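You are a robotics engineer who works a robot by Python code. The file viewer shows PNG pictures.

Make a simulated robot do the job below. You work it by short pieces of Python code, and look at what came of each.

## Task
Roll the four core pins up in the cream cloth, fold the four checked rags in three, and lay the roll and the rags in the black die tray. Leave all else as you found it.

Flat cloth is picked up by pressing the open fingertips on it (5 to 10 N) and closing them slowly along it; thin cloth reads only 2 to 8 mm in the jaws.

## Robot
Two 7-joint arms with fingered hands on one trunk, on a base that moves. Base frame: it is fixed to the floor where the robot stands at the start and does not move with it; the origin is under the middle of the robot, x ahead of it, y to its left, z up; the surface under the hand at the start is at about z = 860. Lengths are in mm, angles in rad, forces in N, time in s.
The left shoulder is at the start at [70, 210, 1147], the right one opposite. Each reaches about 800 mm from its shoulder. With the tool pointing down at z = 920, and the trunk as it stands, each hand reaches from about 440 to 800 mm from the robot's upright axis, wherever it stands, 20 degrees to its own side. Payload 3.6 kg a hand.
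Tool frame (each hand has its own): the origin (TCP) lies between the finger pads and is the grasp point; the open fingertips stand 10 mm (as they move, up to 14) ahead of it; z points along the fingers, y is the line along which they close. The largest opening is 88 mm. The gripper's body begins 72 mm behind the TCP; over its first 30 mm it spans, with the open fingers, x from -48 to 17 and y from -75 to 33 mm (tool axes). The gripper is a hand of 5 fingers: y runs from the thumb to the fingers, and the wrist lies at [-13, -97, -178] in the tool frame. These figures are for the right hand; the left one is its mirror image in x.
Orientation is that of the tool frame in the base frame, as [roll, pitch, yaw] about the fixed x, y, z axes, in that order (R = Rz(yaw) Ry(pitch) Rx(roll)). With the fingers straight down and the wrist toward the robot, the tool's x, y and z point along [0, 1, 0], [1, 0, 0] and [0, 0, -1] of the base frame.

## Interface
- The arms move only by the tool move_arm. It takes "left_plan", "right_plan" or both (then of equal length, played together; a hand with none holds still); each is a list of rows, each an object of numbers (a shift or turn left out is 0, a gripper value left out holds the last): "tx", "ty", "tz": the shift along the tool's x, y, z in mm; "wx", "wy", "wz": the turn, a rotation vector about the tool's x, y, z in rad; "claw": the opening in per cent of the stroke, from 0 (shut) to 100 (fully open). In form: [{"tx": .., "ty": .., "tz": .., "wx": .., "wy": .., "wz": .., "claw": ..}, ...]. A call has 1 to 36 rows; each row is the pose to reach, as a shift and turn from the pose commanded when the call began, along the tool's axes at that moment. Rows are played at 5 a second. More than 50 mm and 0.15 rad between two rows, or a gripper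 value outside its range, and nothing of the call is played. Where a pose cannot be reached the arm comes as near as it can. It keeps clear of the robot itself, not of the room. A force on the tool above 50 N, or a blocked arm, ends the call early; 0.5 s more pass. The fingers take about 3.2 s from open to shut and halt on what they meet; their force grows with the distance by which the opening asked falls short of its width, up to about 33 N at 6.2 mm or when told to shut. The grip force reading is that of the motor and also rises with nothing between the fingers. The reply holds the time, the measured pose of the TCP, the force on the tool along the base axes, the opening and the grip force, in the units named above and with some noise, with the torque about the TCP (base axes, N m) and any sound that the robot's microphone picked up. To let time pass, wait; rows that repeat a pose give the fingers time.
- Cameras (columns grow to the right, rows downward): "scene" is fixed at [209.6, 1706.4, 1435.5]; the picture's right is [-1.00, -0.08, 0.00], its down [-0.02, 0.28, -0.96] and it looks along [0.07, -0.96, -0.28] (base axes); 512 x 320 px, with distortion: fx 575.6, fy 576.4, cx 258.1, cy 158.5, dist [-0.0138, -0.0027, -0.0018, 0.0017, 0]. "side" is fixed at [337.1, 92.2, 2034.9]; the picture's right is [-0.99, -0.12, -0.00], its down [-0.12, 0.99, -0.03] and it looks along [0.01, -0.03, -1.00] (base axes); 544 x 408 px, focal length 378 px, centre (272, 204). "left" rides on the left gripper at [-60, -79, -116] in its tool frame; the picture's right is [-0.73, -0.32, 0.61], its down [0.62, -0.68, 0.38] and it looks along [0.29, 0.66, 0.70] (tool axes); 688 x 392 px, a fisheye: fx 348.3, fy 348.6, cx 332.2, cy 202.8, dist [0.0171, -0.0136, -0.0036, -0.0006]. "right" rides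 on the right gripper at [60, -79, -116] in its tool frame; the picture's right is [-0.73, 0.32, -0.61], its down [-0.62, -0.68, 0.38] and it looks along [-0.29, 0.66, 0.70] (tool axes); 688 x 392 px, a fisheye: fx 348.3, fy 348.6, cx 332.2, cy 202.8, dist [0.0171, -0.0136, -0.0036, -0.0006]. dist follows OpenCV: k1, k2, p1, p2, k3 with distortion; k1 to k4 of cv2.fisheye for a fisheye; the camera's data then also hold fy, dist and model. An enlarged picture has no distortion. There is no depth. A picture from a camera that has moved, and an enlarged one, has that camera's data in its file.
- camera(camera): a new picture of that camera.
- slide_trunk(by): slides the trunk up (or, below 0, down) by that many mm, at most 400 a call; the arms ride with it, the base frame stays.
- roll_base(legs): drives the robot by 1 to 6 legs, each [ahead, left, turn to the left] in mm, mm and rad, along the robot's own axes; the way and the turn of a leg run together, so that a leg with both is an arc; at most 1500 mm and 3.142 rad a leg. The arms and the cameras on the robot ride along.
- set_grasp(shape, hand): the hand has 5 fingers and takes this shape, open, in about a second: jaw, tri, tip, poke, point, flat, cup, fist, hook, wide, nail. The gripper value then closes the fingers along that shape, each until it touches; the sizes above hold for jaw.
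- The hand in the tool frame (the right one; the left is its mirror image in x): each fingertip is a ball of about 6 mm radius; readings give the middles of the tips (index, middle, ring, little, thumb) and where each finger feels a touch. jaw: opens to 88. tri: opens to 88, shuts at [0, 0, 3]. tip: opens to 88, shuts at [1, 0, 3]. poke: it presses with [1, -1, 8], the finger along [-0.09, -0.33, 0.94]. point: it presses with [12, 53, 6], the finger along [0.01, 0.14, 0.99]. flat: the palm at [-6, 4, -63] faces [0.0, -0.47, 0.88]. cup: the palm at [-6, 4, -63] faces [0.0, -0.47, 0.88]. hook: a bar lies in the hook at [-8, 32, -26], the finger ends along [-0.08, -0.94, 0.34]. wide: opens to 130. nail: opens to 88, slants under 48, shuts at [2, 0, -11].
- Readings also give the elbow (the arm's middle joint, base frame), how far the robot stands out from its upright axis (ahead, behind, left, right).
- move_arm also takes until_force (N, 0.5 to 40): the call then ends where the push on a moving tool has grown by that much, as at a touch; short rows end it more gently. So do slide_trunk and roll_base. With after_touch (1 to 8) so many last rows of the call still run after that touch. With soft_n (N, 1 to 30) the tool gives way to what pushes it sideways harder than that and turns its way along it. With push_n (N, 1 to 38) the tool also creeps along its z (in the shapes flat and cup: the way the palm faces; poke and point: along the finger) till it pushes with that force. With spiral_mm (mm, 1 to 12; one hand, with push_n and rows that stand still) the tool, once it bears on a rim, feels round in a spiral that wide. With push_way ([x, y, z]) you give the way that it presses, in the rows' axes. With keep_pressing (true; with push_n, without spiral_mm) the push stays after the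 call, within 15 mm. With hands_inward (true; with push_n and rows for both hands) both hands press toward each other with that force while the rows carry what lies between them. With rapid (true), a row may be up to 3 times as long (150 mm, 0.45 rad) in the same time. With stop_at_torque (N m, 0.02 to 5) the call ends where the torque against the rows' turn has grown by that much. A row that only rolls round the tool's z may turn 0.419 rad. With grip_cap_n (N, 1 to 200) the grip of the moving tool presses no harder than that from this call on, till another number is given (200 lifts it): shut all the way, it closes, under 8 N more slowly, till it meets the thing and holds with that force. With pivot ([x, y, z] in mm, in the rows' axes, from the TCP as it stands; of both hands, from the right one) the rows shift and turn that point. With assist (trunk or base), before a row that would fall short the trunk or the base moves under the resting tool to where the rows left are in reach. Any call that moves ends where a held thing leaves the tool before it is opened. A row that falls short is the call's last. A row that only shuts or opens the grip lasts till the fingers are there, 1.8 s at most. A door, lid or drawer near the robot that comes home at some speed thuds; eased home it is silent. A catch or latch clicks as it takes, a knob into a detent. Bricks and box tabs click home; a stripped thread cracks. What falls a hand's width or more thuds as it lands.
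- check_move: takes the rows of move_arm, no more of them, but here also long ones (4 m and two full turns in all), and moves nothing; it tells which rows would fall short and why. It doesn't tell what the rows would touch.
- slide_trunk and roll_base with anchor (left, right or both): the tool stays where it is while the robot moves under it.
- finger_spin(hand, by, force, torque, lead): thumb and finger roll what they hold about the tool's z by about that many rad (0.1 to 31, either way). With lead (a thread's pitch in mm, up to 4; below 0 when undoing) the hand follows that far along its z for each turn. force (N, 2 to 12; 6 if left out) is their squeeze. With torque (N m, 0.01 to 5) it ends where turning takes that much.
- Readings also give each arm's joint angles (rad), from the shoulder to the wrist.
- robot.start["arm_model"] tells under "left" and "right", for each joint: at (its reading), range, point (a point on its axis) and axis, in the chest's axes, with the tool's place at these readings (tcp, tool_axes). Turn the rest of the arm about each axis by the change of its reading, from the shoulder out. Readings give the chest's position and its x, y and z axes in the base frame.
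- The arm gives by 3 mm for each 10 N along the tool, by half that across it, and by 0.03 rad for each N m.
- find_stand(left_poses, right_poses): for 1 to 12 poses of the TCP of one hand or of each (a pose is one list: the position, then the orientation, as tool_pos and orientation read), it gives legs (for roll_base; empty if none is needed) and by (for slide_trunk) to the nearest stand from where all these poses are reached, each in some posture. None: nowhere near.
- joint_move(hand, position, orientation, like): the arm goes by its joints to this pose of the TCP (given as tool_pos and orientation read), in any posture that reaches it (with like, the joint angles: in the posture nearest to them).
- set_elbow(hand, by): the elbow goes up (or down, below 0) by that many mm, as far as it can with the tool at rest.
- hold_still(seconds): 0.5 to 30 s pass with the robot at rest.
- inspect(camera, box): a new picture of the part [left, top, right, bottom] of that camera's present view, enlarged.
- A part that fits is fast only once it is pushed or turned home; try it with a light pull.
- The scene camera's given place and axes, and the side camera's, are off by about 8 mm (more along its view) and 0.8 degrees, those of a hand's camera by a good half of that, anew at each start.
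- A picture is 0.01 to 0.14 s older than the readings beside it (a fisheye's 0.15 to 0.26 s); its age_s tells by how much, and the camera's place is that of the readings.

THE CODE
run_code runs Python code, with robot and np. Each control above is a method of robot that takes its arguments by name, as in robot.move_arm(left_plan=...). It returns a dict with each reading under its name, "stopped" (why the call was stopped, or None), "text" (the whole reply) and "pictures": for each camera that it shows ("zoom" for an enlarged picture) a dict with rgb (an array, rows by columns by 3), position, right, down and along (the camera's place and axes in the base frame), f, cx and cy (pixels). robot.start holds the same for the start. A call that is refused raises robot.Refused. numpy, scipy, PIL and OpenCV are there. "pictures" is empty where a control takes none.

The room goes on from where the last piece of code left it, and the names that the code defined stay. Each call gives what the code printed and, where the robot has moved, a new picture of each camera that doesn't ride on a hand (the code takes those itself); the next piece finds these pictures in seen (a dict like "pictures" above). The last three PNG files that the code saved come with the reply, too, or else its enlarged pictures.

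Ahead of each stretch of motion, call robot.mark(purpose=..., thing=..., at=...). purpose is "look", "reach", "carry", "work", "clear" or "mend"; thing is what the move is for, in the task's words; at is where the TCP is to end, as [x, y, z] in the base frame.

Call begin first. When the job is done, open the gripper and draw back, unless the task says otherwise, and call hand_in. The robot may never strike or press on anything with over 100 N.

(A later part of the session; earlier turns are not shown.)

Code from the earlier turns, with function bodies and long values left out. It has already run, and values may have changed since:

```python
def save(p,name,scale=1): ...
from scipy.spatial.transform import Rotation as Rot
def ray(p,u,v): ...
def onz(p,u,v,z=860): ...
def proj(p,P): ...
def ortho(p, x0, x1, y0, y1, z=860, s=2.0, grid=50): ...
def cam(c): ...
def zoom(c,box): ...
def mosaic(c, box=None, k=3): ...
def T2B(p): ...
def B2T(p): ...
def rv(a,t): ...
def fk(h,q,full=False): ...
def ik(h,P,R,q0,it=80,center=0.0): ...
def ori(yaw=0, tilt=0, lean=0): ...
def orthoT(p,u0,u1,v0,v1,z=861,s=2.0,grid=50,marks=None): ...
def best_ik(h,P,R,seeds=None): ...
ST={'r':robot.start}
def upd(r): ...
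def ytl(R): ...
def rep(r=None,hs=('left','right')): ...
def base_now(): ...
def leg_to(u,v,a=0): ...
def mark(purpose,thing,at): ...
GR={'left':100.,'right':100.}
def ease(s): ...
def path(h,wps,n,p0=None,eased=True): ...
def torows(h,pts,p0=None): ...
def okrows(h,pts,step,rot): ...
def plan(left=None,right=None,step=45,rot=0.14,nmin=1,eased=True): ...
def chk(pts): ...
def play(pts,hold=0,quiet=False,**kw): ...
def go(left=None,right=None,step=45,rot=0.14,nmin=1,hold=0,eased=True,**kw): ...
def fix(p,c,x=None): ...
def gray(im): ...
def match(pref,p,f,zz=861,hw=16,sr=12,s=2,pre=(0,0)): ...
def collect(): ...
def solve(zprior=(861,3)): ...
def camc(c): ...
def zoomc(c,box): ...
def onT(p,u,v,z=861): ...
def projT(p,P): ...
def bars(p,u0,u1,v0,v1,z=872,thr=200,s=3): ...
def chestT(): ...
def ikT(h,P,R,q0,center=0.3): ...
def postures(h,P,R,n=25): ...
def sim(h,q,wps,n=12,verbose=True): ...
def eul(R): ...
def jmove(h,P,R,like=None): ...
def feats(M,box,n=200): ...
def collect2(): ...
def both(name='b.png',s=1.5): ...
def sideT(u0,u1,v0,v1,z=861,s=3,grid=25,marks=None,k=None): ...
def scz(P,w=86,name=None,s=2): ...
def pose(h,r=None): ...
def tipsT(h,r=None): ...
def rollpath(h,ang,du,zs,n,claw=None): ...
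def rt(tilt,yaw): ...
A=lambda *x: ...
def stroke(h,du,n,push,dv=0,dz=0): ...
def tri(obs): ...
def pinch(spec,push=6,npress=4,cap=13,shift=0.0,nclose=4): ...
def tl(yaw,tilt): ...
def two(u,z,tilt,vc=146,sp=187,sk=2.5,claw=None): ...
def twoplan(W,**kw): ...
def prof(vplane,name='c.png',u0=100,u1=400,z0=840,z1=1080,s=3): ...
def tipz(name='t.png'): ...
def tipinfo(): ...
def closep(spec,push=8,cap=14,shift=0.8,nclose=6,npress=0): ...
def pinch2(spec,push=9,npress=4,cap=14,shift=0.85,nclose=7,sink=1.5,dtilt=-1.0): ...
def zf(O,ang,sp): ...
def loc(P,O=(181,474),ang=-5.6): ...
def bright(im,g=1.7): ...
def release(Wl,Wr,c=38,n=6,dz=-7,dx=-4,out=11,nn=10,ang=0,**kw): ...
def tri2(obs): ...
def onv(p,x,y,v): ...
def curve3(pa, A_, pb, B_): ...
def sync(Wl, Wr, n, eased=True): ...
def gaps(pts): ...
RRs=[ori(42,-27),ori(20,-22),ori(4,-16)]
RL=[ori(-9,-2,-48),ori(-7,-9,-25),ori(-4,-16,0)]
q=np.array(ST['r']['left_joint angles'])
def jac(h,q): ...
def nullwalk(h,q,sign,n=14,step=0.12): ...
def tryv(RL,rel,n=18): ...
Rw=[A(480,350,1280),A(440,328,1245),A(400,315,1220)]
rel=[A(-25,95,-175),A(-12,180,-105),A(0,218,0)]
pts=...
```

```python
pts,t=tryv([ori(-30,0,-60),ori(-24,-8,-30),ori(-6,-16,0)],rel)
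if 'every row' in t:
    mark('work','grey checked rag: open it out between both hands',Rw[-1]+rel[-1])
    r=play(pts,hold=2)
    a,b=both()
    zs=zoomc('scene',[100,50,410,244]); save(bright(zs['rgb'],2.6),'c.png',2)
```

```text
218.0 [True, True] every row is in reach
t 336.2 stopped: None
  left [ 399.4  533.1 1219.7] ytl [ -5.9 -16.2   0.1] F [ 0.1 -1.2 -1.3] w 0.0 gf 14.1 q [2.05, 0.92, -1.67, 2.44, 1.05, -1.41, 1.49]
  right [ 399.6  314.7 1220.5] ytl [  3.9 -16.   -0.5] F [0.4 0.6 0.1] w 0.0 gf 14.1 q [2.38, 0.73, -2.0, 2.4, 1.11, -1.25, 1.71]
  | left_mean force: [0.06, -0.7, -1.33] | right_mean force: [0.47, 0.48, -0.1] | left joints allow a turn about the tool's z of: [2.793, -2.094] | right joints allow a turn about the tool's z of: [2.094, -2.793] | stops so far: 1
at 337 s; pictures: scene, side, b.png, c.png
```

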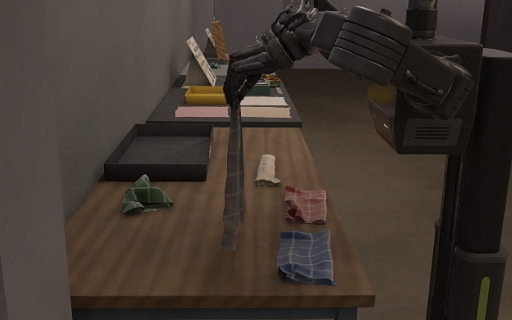

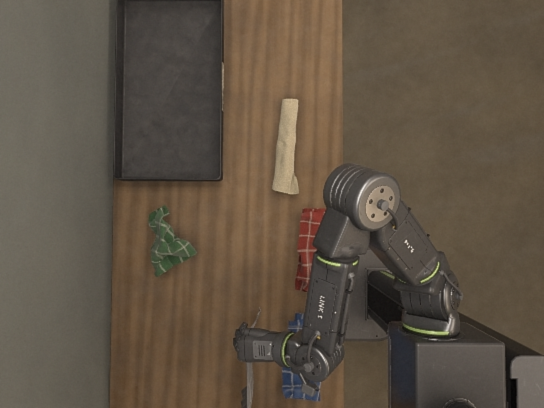

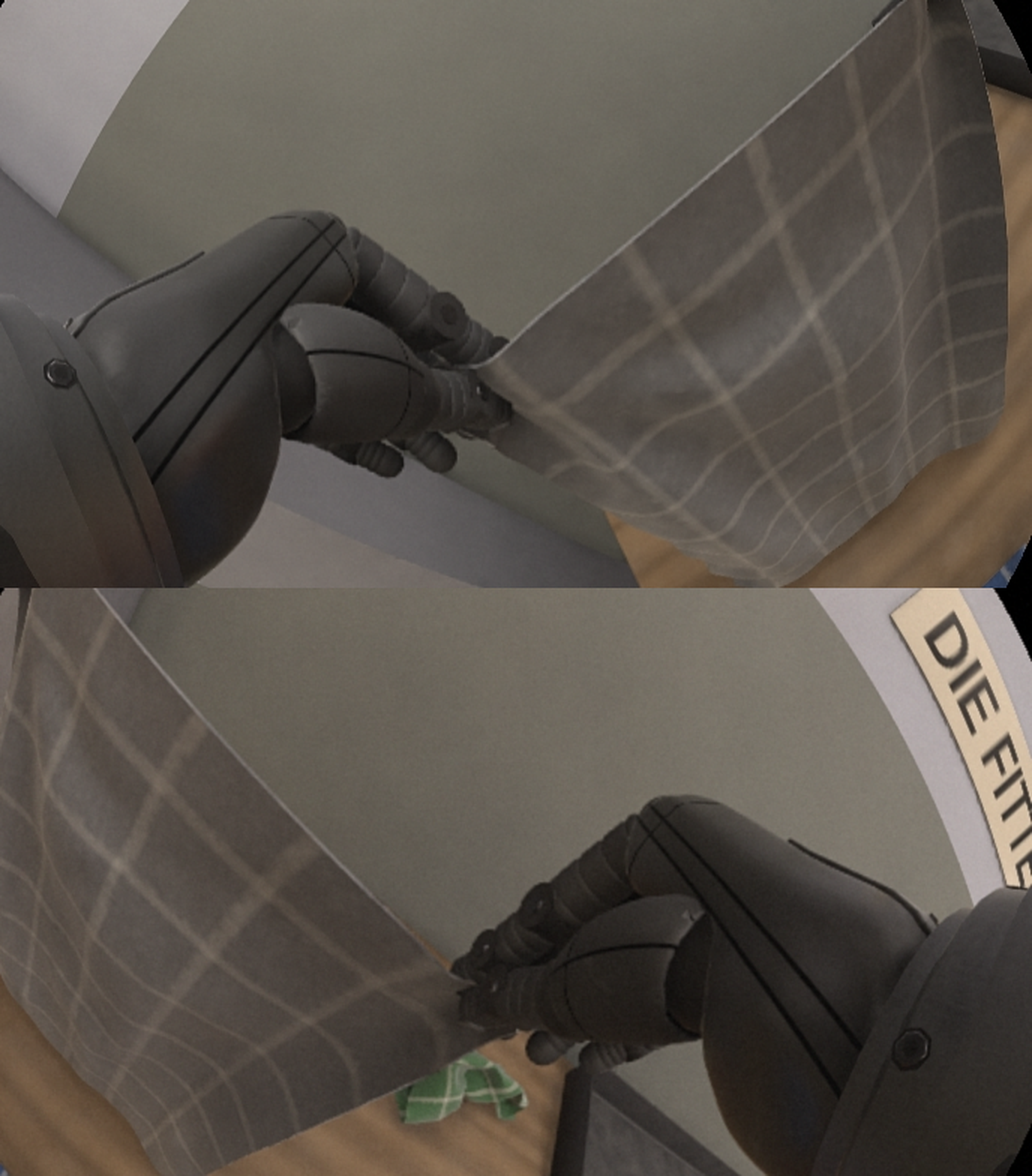

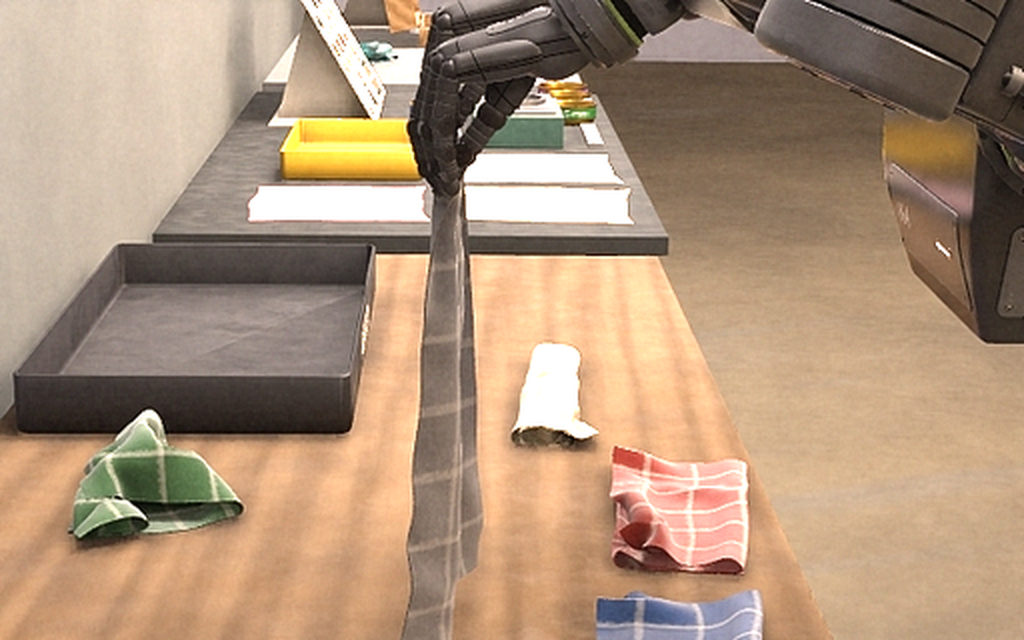

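```python
def zf0(O,ang,sp,yw=0):
    Rz=rv([0,0,1],np.radians(ang)); O=A(O[0],O[1],0)
    def f(x,z,tilt,dy=0,sk=0,claw=None,s=None,y=None):
        s=s or sp; y=yw if y is None else y
        return ((O+Rz@A(x+sk,dy+s/2,0)+A(0,0,z),Rz@rt(tilt,-y),claw),(O+Rz@A(x-sk,dy-s/2,0)+A(0,0,z),Rz@rt(tilt,y),claw))
    return f
fg=zf0((405,424),0,218,5)
zs2=zoomc('scene',[190,200,280,256])
print([np.round(onv(camc('scene'),229,249,v)) for v in (540,560)])
W=[fg(30,1188,-15),fg(85,1120,-12),fg(128,1045,-8),fg(42,1022,-8),fg(10,996,-8),fg(-8,960,-2),fg(45,918,18),fg(96,880,35)]
pts=twoplan(W,step=40); print(len(pts['left'])); c=chk(pts)
save(bright(zs2['rgb'],2.2),'c.png',1.5)
```

```text
[array([412., 540., 907.]), array([412., 560., 916.])]
24
check: every row is in reach
left fingertips at the last pose, as now bent (base frame): [[438.0, 575.0, 876.0], [437.0, 596.0, 874.0], [433.0, 609.0, 881.0], [440.0, 623.0, 887.0], [437.0, 586.0, 878.0]]
right fingertips at the last pose, as now bent (base frame): [[461.0, 381.0, 874.0], [460.0, 364.0, 876.0], [463.0, 350.0, 879.0], [473.0, 338.0, 886.0], [458.0, 373.0, 878.0]]
at 337 s; pictures: scene, side, c.png
```

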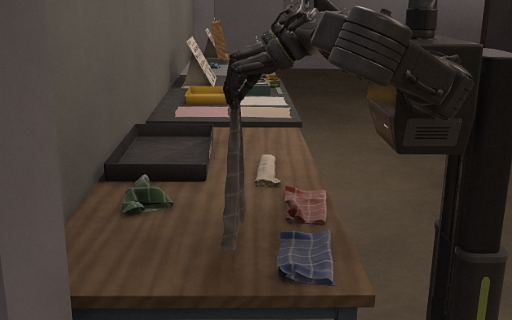

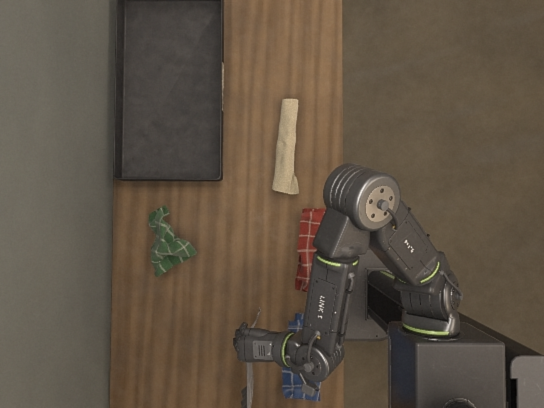

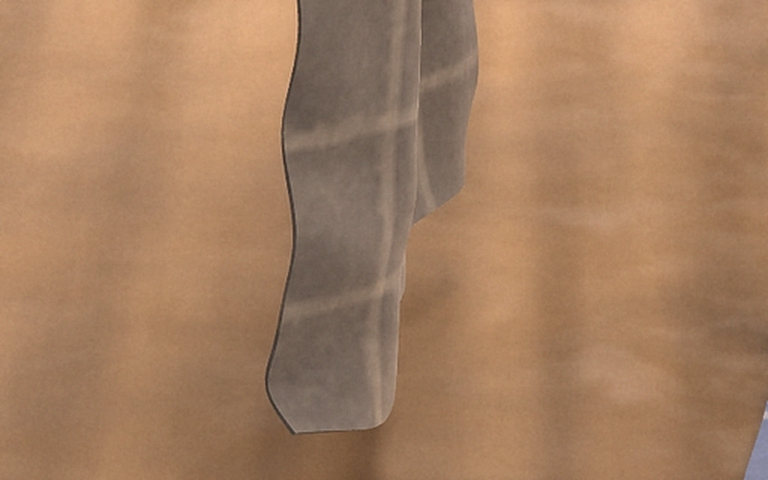

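```python
zt=zoomc('side',[205,305,295,408]); save(bright(zt['rgb'],1.7),'s.png',1.5)
zr=zoomc('right',[0,230,200,392]); zl=zoomc('left',[480,230,688,392]); save(bright(np.hstack([zl['rgb'],zr['rgb']]),1.8),'t.png',1.2)
print(np.round(projT(zl,[[412,545,908],[380,300,890]])*1.2),np.round(projT(zr,[[412,545,908],[380,300,890]])*1.2))
```

```text
[[208. 225.]
 [574.  71.]] [[185. 180.]
 [622. 557.]]
at 337 s; pictures: s.png, t.png
```

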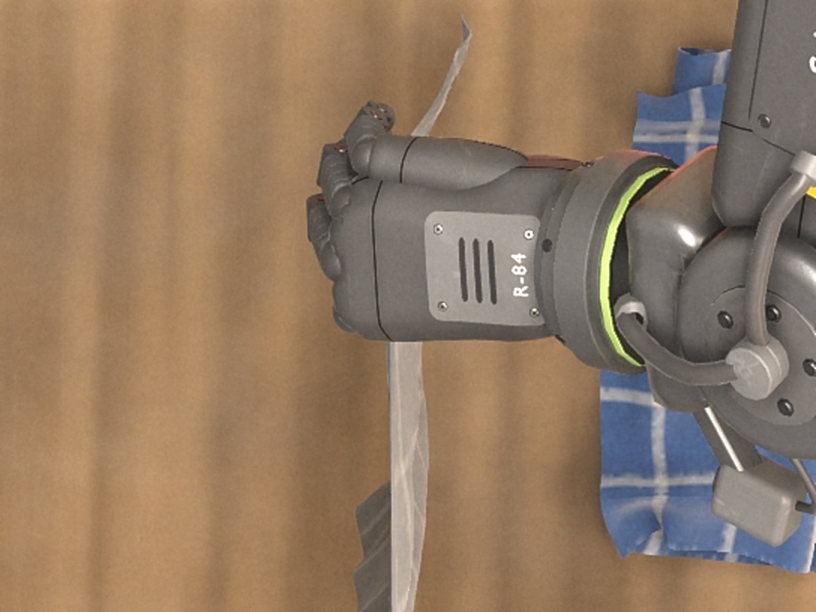

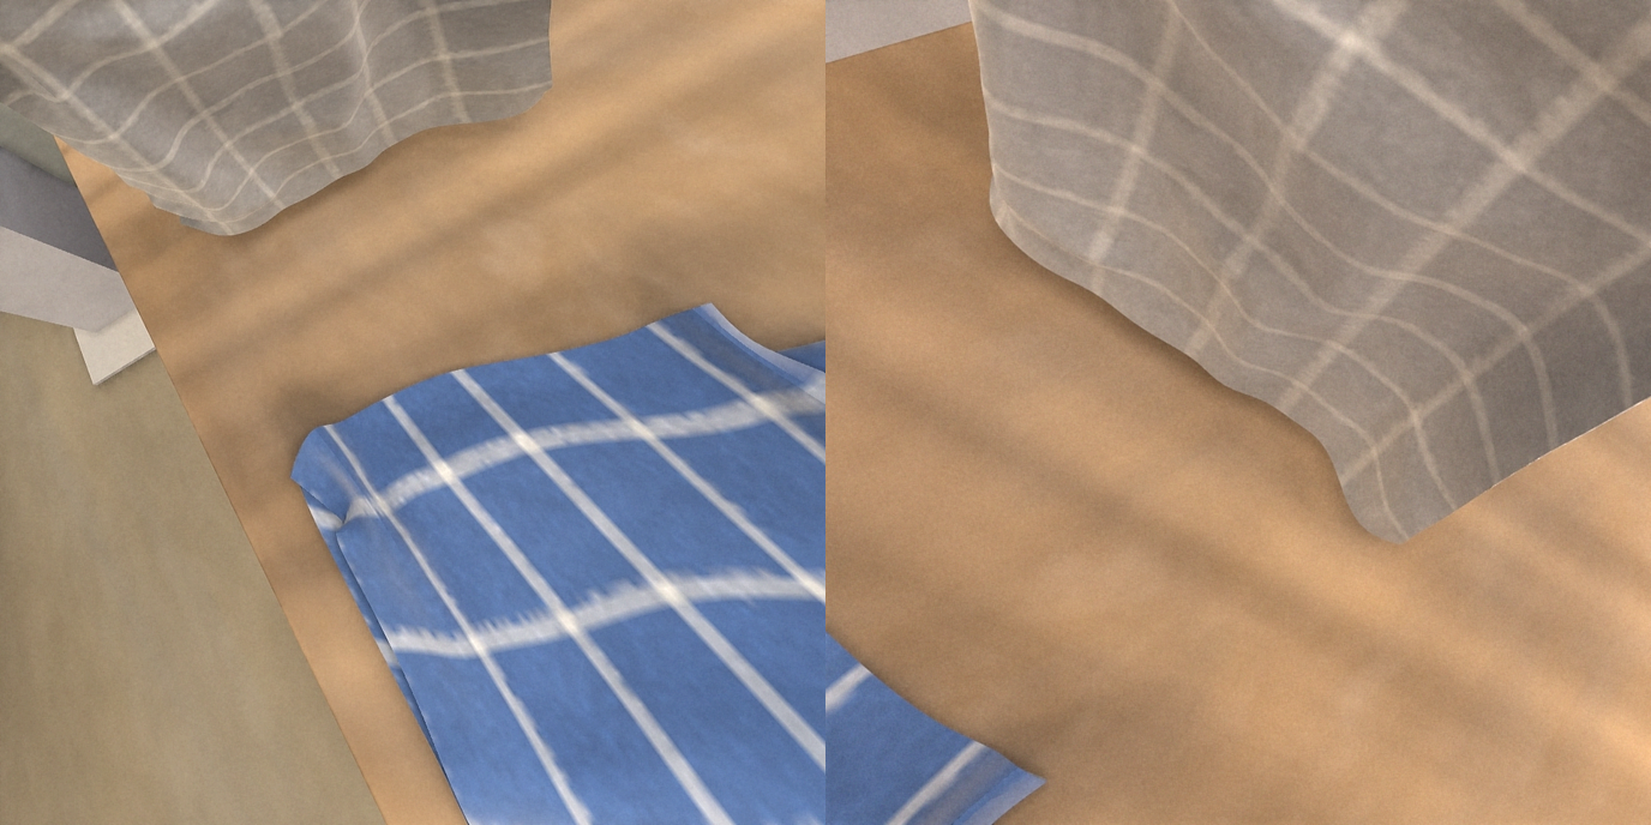

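```python
tri2([(zl,(551/1.2,82/1.2)),(zr,((1408-826)/1.2,541/1.2)),(zt,(464/1.5,18/1.5))])
tri2([(zl,(185/1.2,224/1.2)),(zs2,(294/1.5,432/1.5))])
tri2([(zl,(222/1.2,235/1.2)),(zs2,(385/1.5,425/1.5)),(zr,((993-826)/1.2,213/1.2))])
tri2([(zl,(340/1.2,176/1.2)),(zr,((1197-826)/1.2,360/1.2))])
print(ST['r']['left_fingertips'],ST['r']['right_fingertips'])
```

```text
[375.9 321.  908.8] [[1.0, 1.9], [4.6, -2.9], [1.0, 0.3]]
[420.4 559.  912.1] [[-0.5, -0.8], [2.0, 0.7]]
[400.8 539.1 905.2] [[3.3, 1.4], [-5.5, -0.5], [-3.9, -2.5]]
[398.9 445.3 885.7] [[1.2, 1.0], [2.0, -1.7]]
[[-10.7, 3.5, 4.0], [10.7, 4.2, 4.0], [23.4, -1.3, 0.9], [36.2, 0.2, -10.0], [0.6, 2.2, 1.7]] [[7.5, 6.1, 4.0], [-9.5, 0.5, 4.4], [-23.1, -1.6, -0.3], [-35.3, 0.1, -9.8], [1.4, -1.0, 3.3]]
at 337 s; pictures: none, as the robot has not moved
```

```python
W=[fg(5,1195,-16),fg(35,1165,-15),fg(88,1100,-12),fg(130,1028,-8)]
pts=twoplan(W,step=26); print(len(pts['left'])); c=chk(pts)
if 'every row' in c['text']:
    mark('work','grey checked rag: fold in three',W[-1][0][0])
    r=play(pts)
    prof(556,u0=330,u1=630); a,b=both()
    save(bright(sideT(330,600,270,590,s=3,grid=25),1.4),'s.png')
```

```text
12
check: every row is in reach
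left fingertips at the last pose, as now bent (base frame): [[474.0, 580.0, 1025.0], [474.0, 601.0, 1025.0], [467.0, 613.0, 1029.0], [467.0, 626.0, 1039.0], [472.0, 591.0, 1027.0]]
right fingertips at the last pose, as now bent (base frame): [[498.0, 385.0, 1024.0], [497.0, 368.0, 1024.0], [497.0, 353.0, 1027.0], [500.0, 341.0, 1038.0], [494.0, 377.0, 1024.0]]
t 340.3 stopped: None
  left [ 535.3  532.1 1028. ] ytl [-5.1 -8.2  0.7] F [0.8 0.4 0.2] w 0.0 gf 13.7 q [1.74, 0.67, -2.03, 1.86, 0.73, -0.97, 1.5]
  right [ 534.6  316.1 1027.6] ytl [ 5.  -7.7 -0.6] F [0.3 0.2 0.5] w 0.0 gf 14.0 q [1.87, 0.52, -2.2, 1.84, 0.78, -0.9, 1.66]
  | left joints allow a turn about the tool's z of: [0.698, -1.745] | right joints allow a turn about the tool's z of: [1.745, -0.698] | stops so far: 1
at 341 s; pictures: scene, side, c.png, b.png, s.png
```

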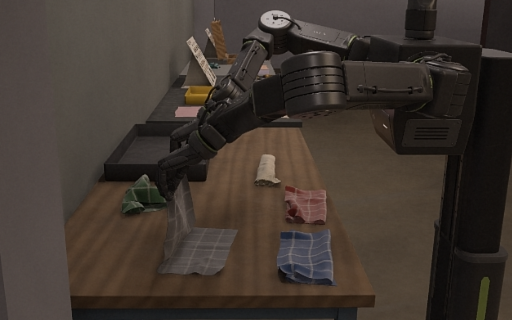

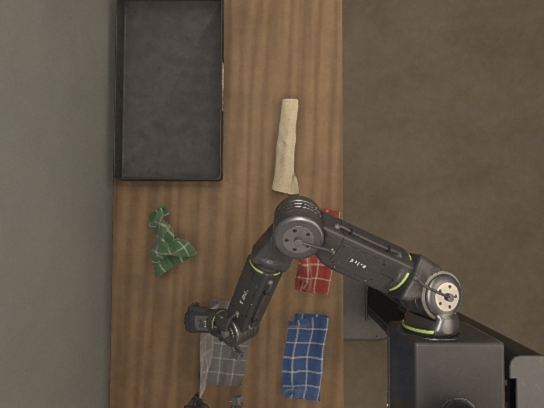

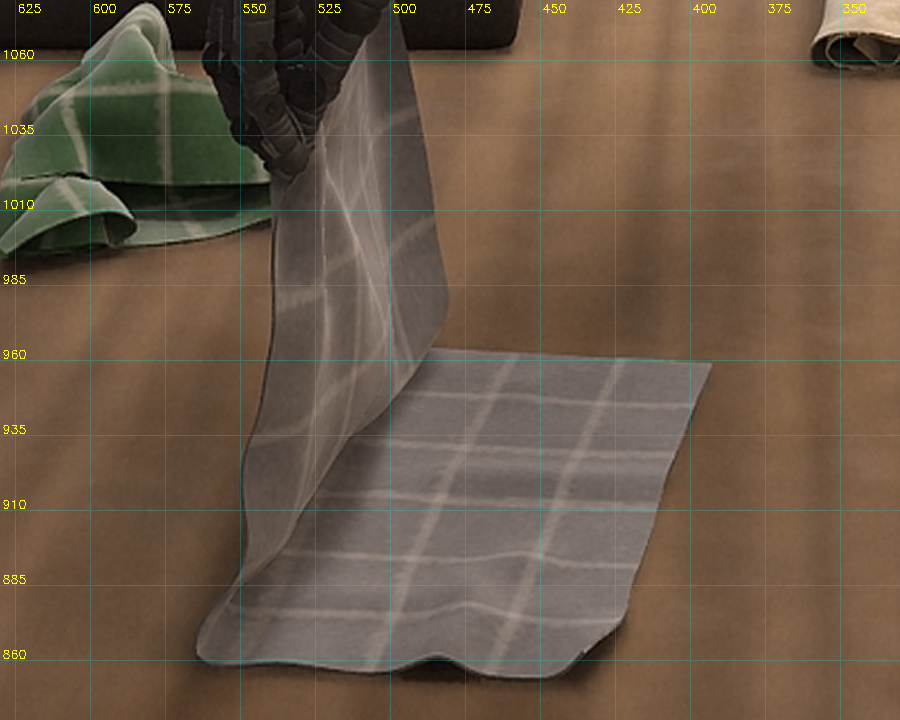

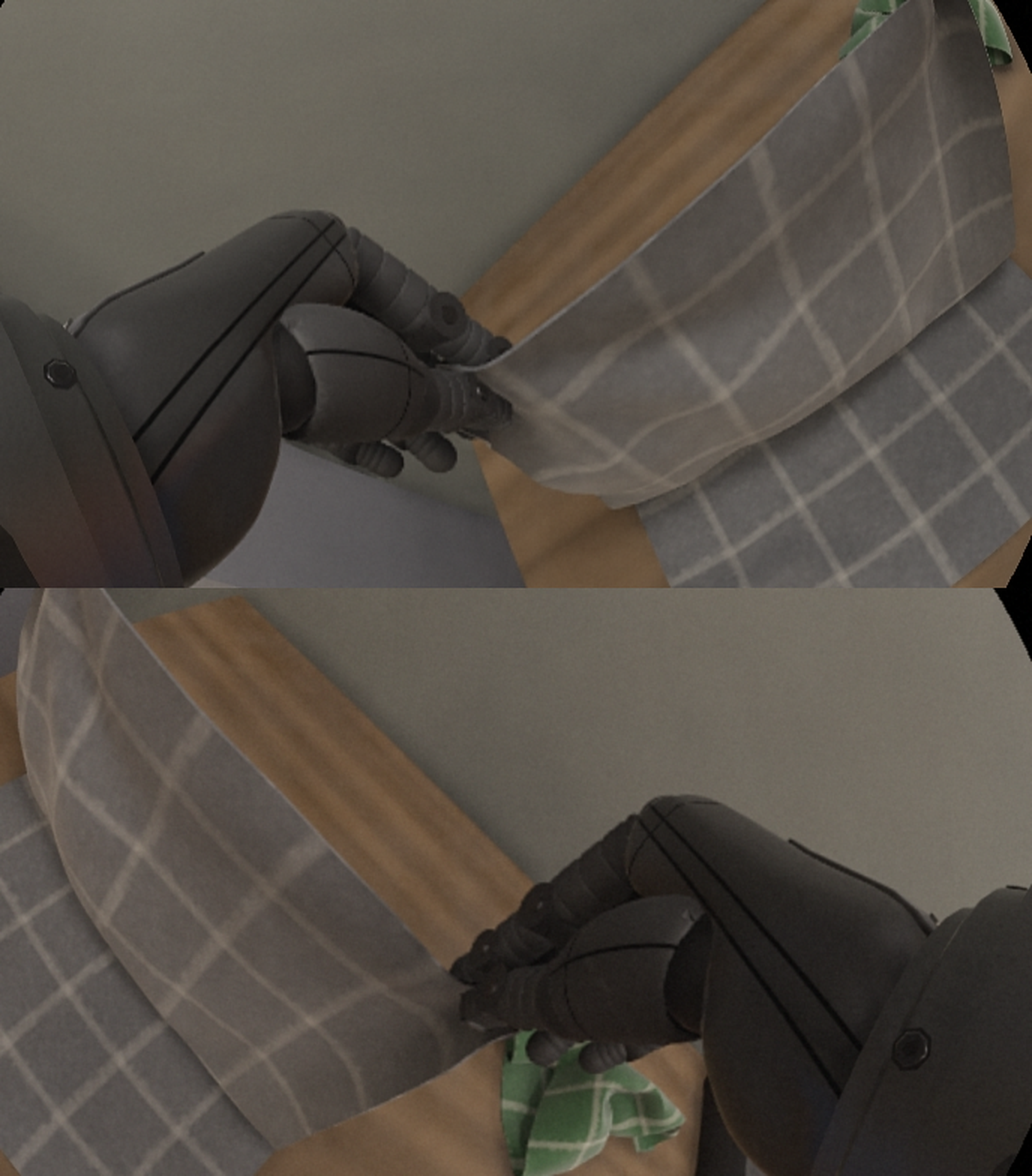

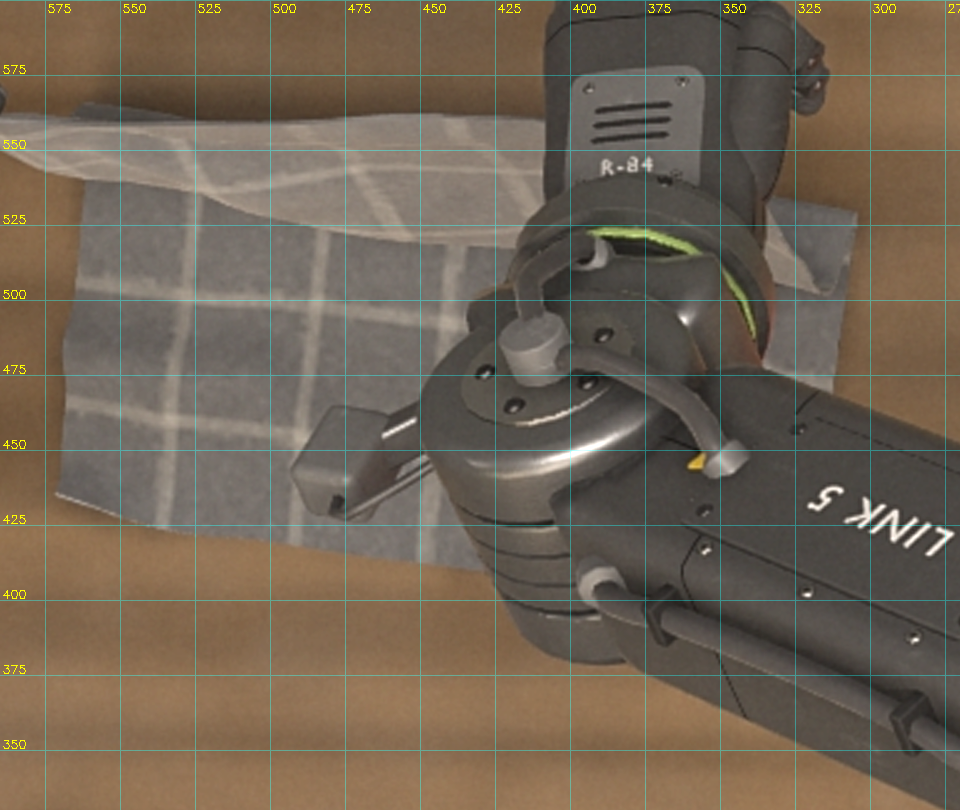

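```python
fg=zf0((413,448),-6.3,217,5)
W=[fg(85,1022,-8,dy=-8,sk=-4),fg(42,1009,-8,dy=-7)]
pts=twoplan(W,step=20); print(len(pts['left']),gaps(pts)); c=chk(pts)
if 'every row' in c['text']:
    mark('work','grey checked rag: fold in three',W[-1][0][0])
    r=play(pts)
    prof(568,u0=330,u1=630); a,b=both()
    save(bright(sideT(330,600,270,590,s=3,grid=25),1.4),'s.png')
```

```text
6 [216. 217. 217. 217. 217. 217.]
check: every row is in reach
left fingertips at the last pose, as now bent (base frame): [[403.0, 583.0, 1006.0], [405.0, 604.0, 1007.0], [399.0, 618.0, 1010.0], [401.0, 630.0, 1020.0], [401.0, 594.0, 1008.0]]
right fingertips at the last pose, as now bent (base frame): [[406.0, 386.0, 1005.0], [403.0, 369.0, 1005.0], [401.0, 355.0, 1009.0], [403.0, 342.0, 1019.0], [401.0, 379.0, 1005.0]]
t 342.9 stopped: None
  left [ 465.5  544.1 1009.8] ytl [-11.4  -7.8   0.6] F [ 1.  -0.4 -0.2] w 0.0 gf 13.8 q [1.72, 0.82, -2.08, 2.13, 0.58, -0.98, 1.54]
  right [ 441.6  328.6 1008.9] ytl [-1.1 -8.  -0.5] F [-0.5  0.2  0.5] w 0.0 gf 14.2 q [1.83, 0.52, -2.19, 2.16, 0.64, -1.24, 1.98]
  | left joints allow a turn about the tool's z of: [0.698, -2.094] | right joints allow a turn about the tool's z of: [1.745, -1.047] | stops so far: 1
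at 343 s; pictures: scene, side, c.png, b.png, s.png
```

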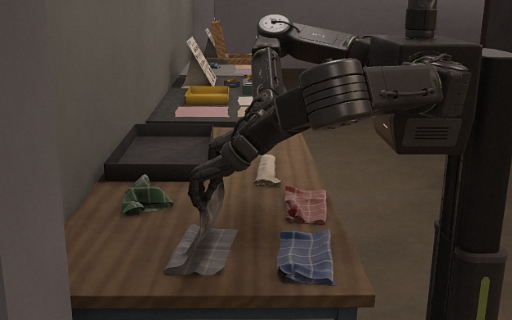

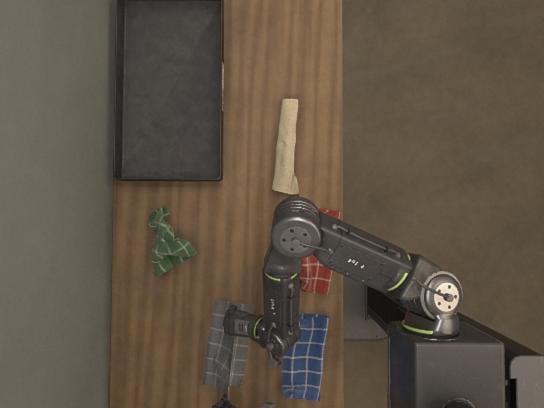

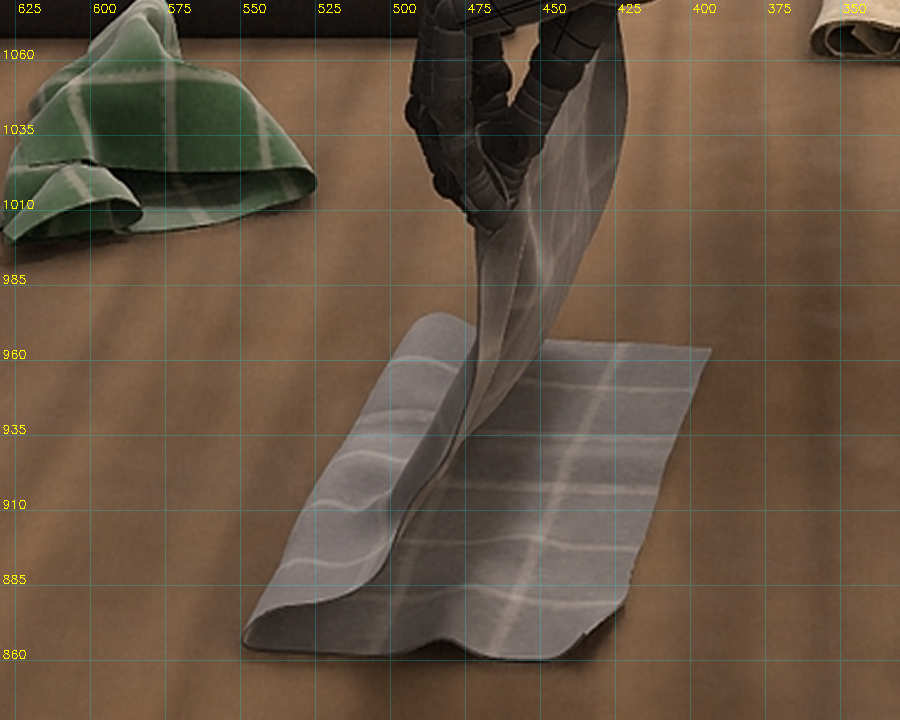

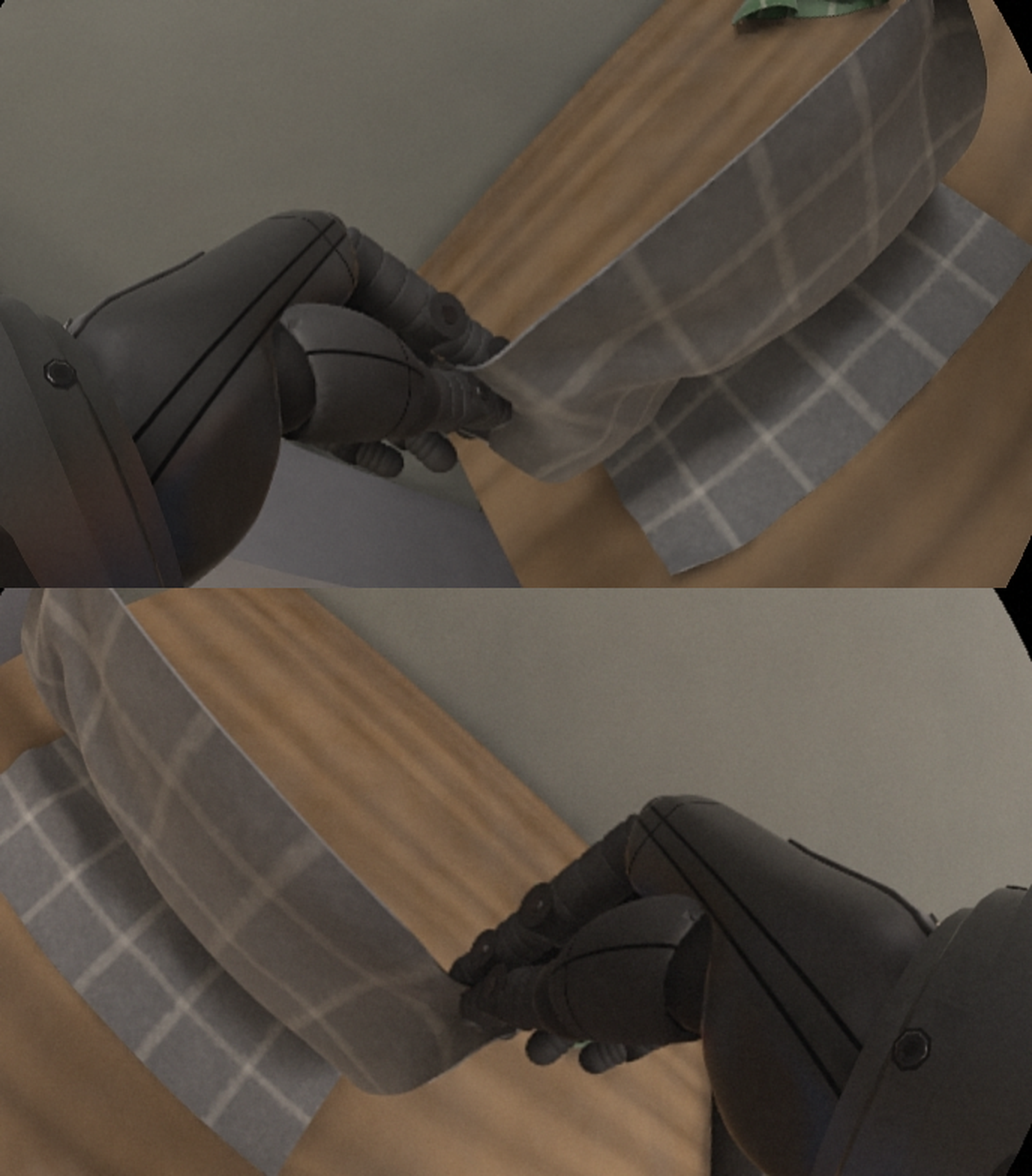

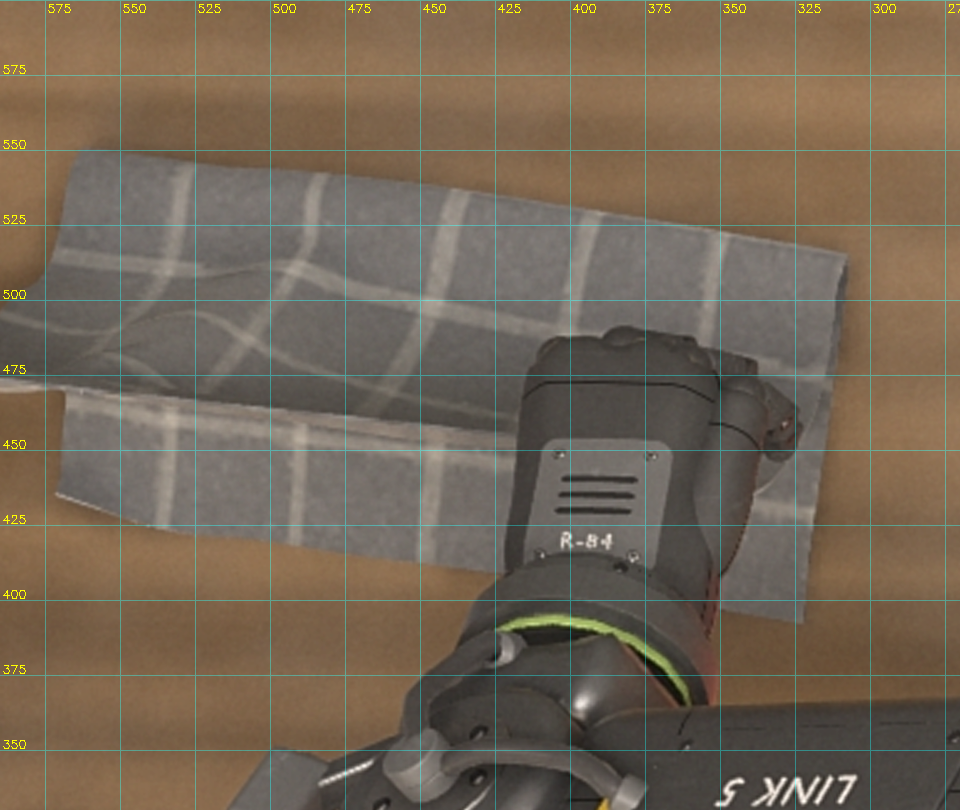

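```python
W=[fg(14,1007,-8,dy=-7),fg(-8,976,-6,dy=-7),fg(-10,945,2,dy=-7),fg(38,910,20,dy=-7),fg(90,880,36,dy=-7)]
pts=twoplan(W,step=20); print(len(pts['left']),gaps(pts)); c=chk(pts)
if 'every row' in c['text']:
    mark('work','grey checked rag: fold in three',W[-1][0][0])
    r=play(pts)
    prof(568,u0=330,u1=630,z1=980); a,b=both()
    save(bright(sideT(330,600,270,590,s=3,grid=25),1.4),'s.png')
```

```text
18 [217. 217. 217. 217. 217. 217. 217. 217. 217. 217. 217. 217. 217. 217. 217. 217. 217. 217.]
check: every row is in reach
left fingertips at the last pose, as now bent (base frame): [[448.0, 584.0, 875.0], [449.0, 605.0, 874.0], [447.0, 618.0, 880.0], [456.0, 631.0, 886.0], [448.0, 595.0, 877.0]]
right fingertips at the last pose, as now bent (base frame): [[451.0, 386.0, 874.0], [448.0, 369.0, 876.0], [450.0, 355.0, 880.0], [459.0, 342.0, 886.0], [447.0, 379.0, 878.0]]
t 347.2 stopped: None
  left [513.9 539.6 880. ] ytl [-12.6  36.   -3.4] F [-1.9 -0.1  1.7] w 0.0 gf 14.1 q [1.43, 0.32, -2.03, 0.98, 1.79, -1.04, 0.45]
  right [490.3 323.1 880. ] ytl [-0.6 35.7  3.3] F [-0.7  1.7  0.3] w 0.0 gf 14.1 q [1.44, 0.32, -2.02, 1.15, 1.67, -1.03, 0.87]
  | left joints allow a turn about the tool's z of: [0.698, -0.873] | right joints allow a turn about the tool's z of: [0.873, -1.222] | stops so far: 1
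at 347 s; pictures: scene, side, c.png, b.png, s.png
```

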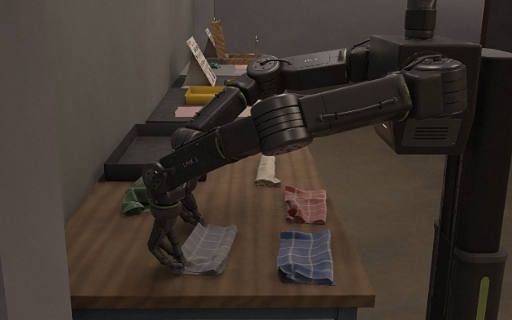

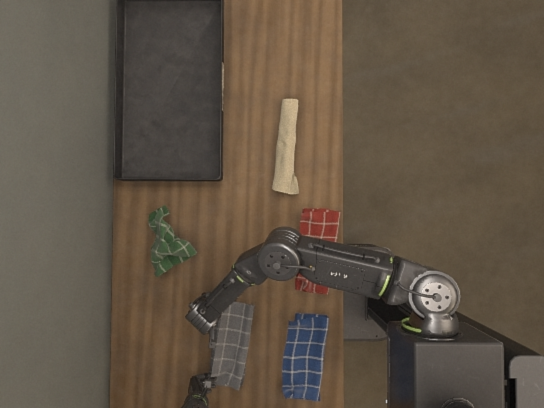

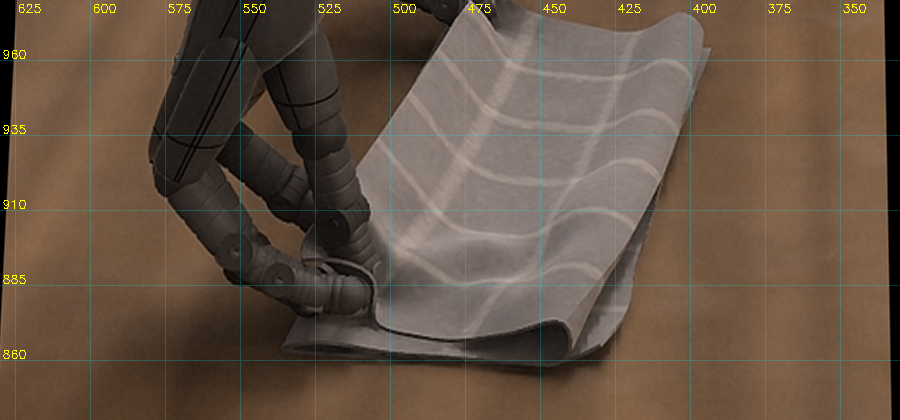

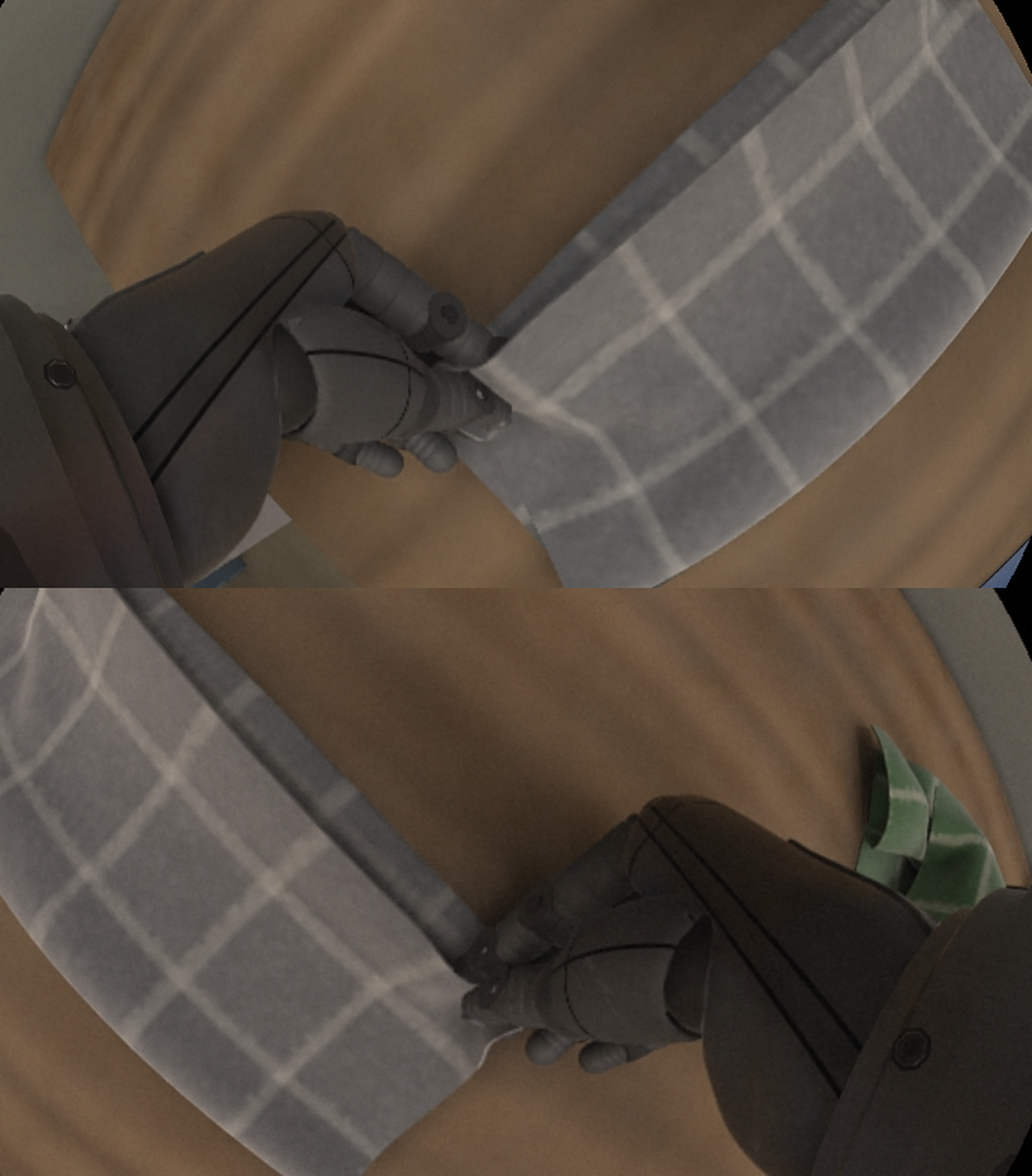

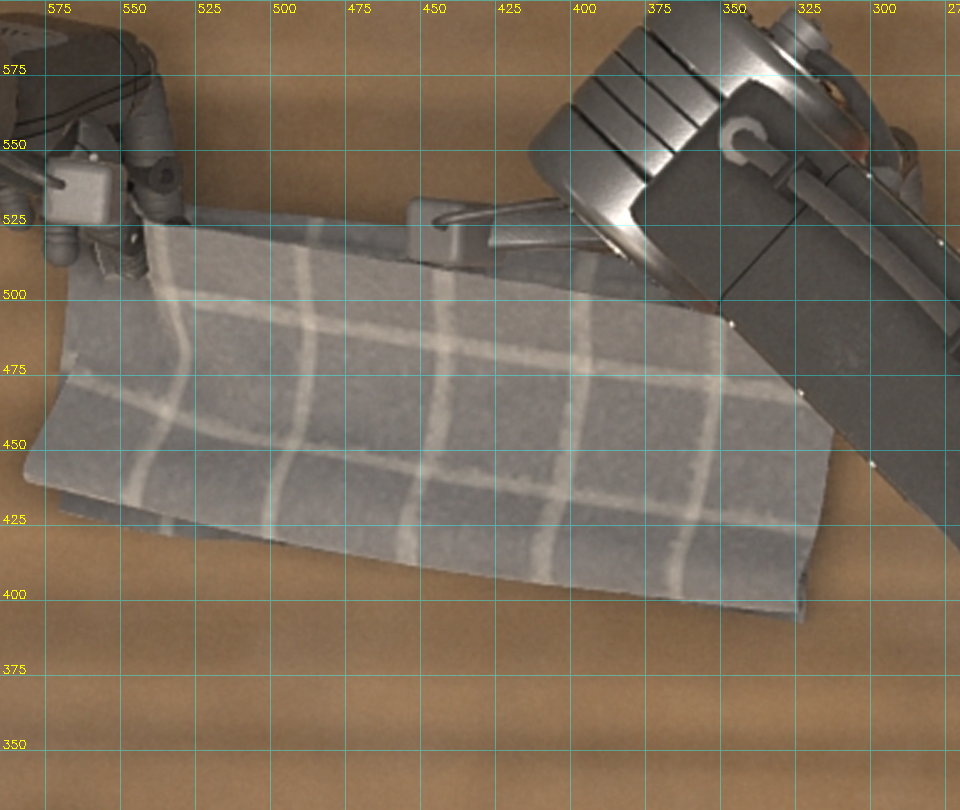

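```python
bu,bv,_=base_now(); dB=A(5-bu,130-bv,0)
e=rv([0,0,1],np.radians(-6.3))@A(1,0,0)
pts={}
for h,W in (('left',[(A(620,235,1070)-dB,ori(-45,-10),30)]),('right',[(A(600,20,1070)-dB,ori(45,-10),30)])):
    p,R=pose(h); y=R[:,1]
    rows=[(p-y*8*k/4+A(0,0,1),R,20*k/4) for k in range(1,5)]
    p1=rows[-1][0]; GR[h]=20
    rows+=path(h,[(p1+e*22+A(0,0,5),R),(p1+e*42+A(0,0,30),rv([0,1,0],-0.2)@R)]+W,16,p0=(p1,R)); GR[h]=0
    pts[h]=rows
print([okrows(h,pts[h],45,0.15) for h in pts]); c=chk(pts)
if 'every row' in c['text']:
    mark('clear','grey checked rag',pts['left'][-1][0])
    r=play(pts)
    prof(568,u0=330,u1=630,z1=980); a,b=both()
```

```text
[True, True]
check: every row is in reach
left fingertips at the last pose, as now bent (base frame): [[495.0, 566.0, 1067.0], [508.0, 583.0, 1066.0], [511.0, 597.0, 1070.0], [519.0, 607.0, 1080.0], [501.0, 577.0, 1069.0]]
right fingertips at the last pose, as now bent (base frame): [[502.0, 371.0, 1067.0], [512.0, 356.0, 1066.0], [522.0, 346.0, 1069.0], [532.0, 338.0, 1080.0], [504.0, 362.0, 1067.0]]
t 351.9 stopped: None
  left [ 562.4  516.5 1070. ] ytl [-44.6 -10.1  -0. ] F [ 0.1 -0.7 -0.1] w 25.1 gf 0.1 q [1.72, 0.73, -1.92, 1.6, 1.58, -0.51, 0.13]
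  right [ 543.5  300.  1070.5] ytl [ 45.  -10.    0.2] F [ 0.2  0.4 -0.1] w 26.6 gf 0.1 q [1.75, 0.78, -1.95, 1.69, 1.55, -0.49, 0.17]
  | left joints allow a turn about the tool's z of: [0.0, 0.0] | right joints allow a turn about the tool's z of: [0.0, 0.0] | stops so far: 1
at 352 s; pictures: scene, side, c.png, b.png
```

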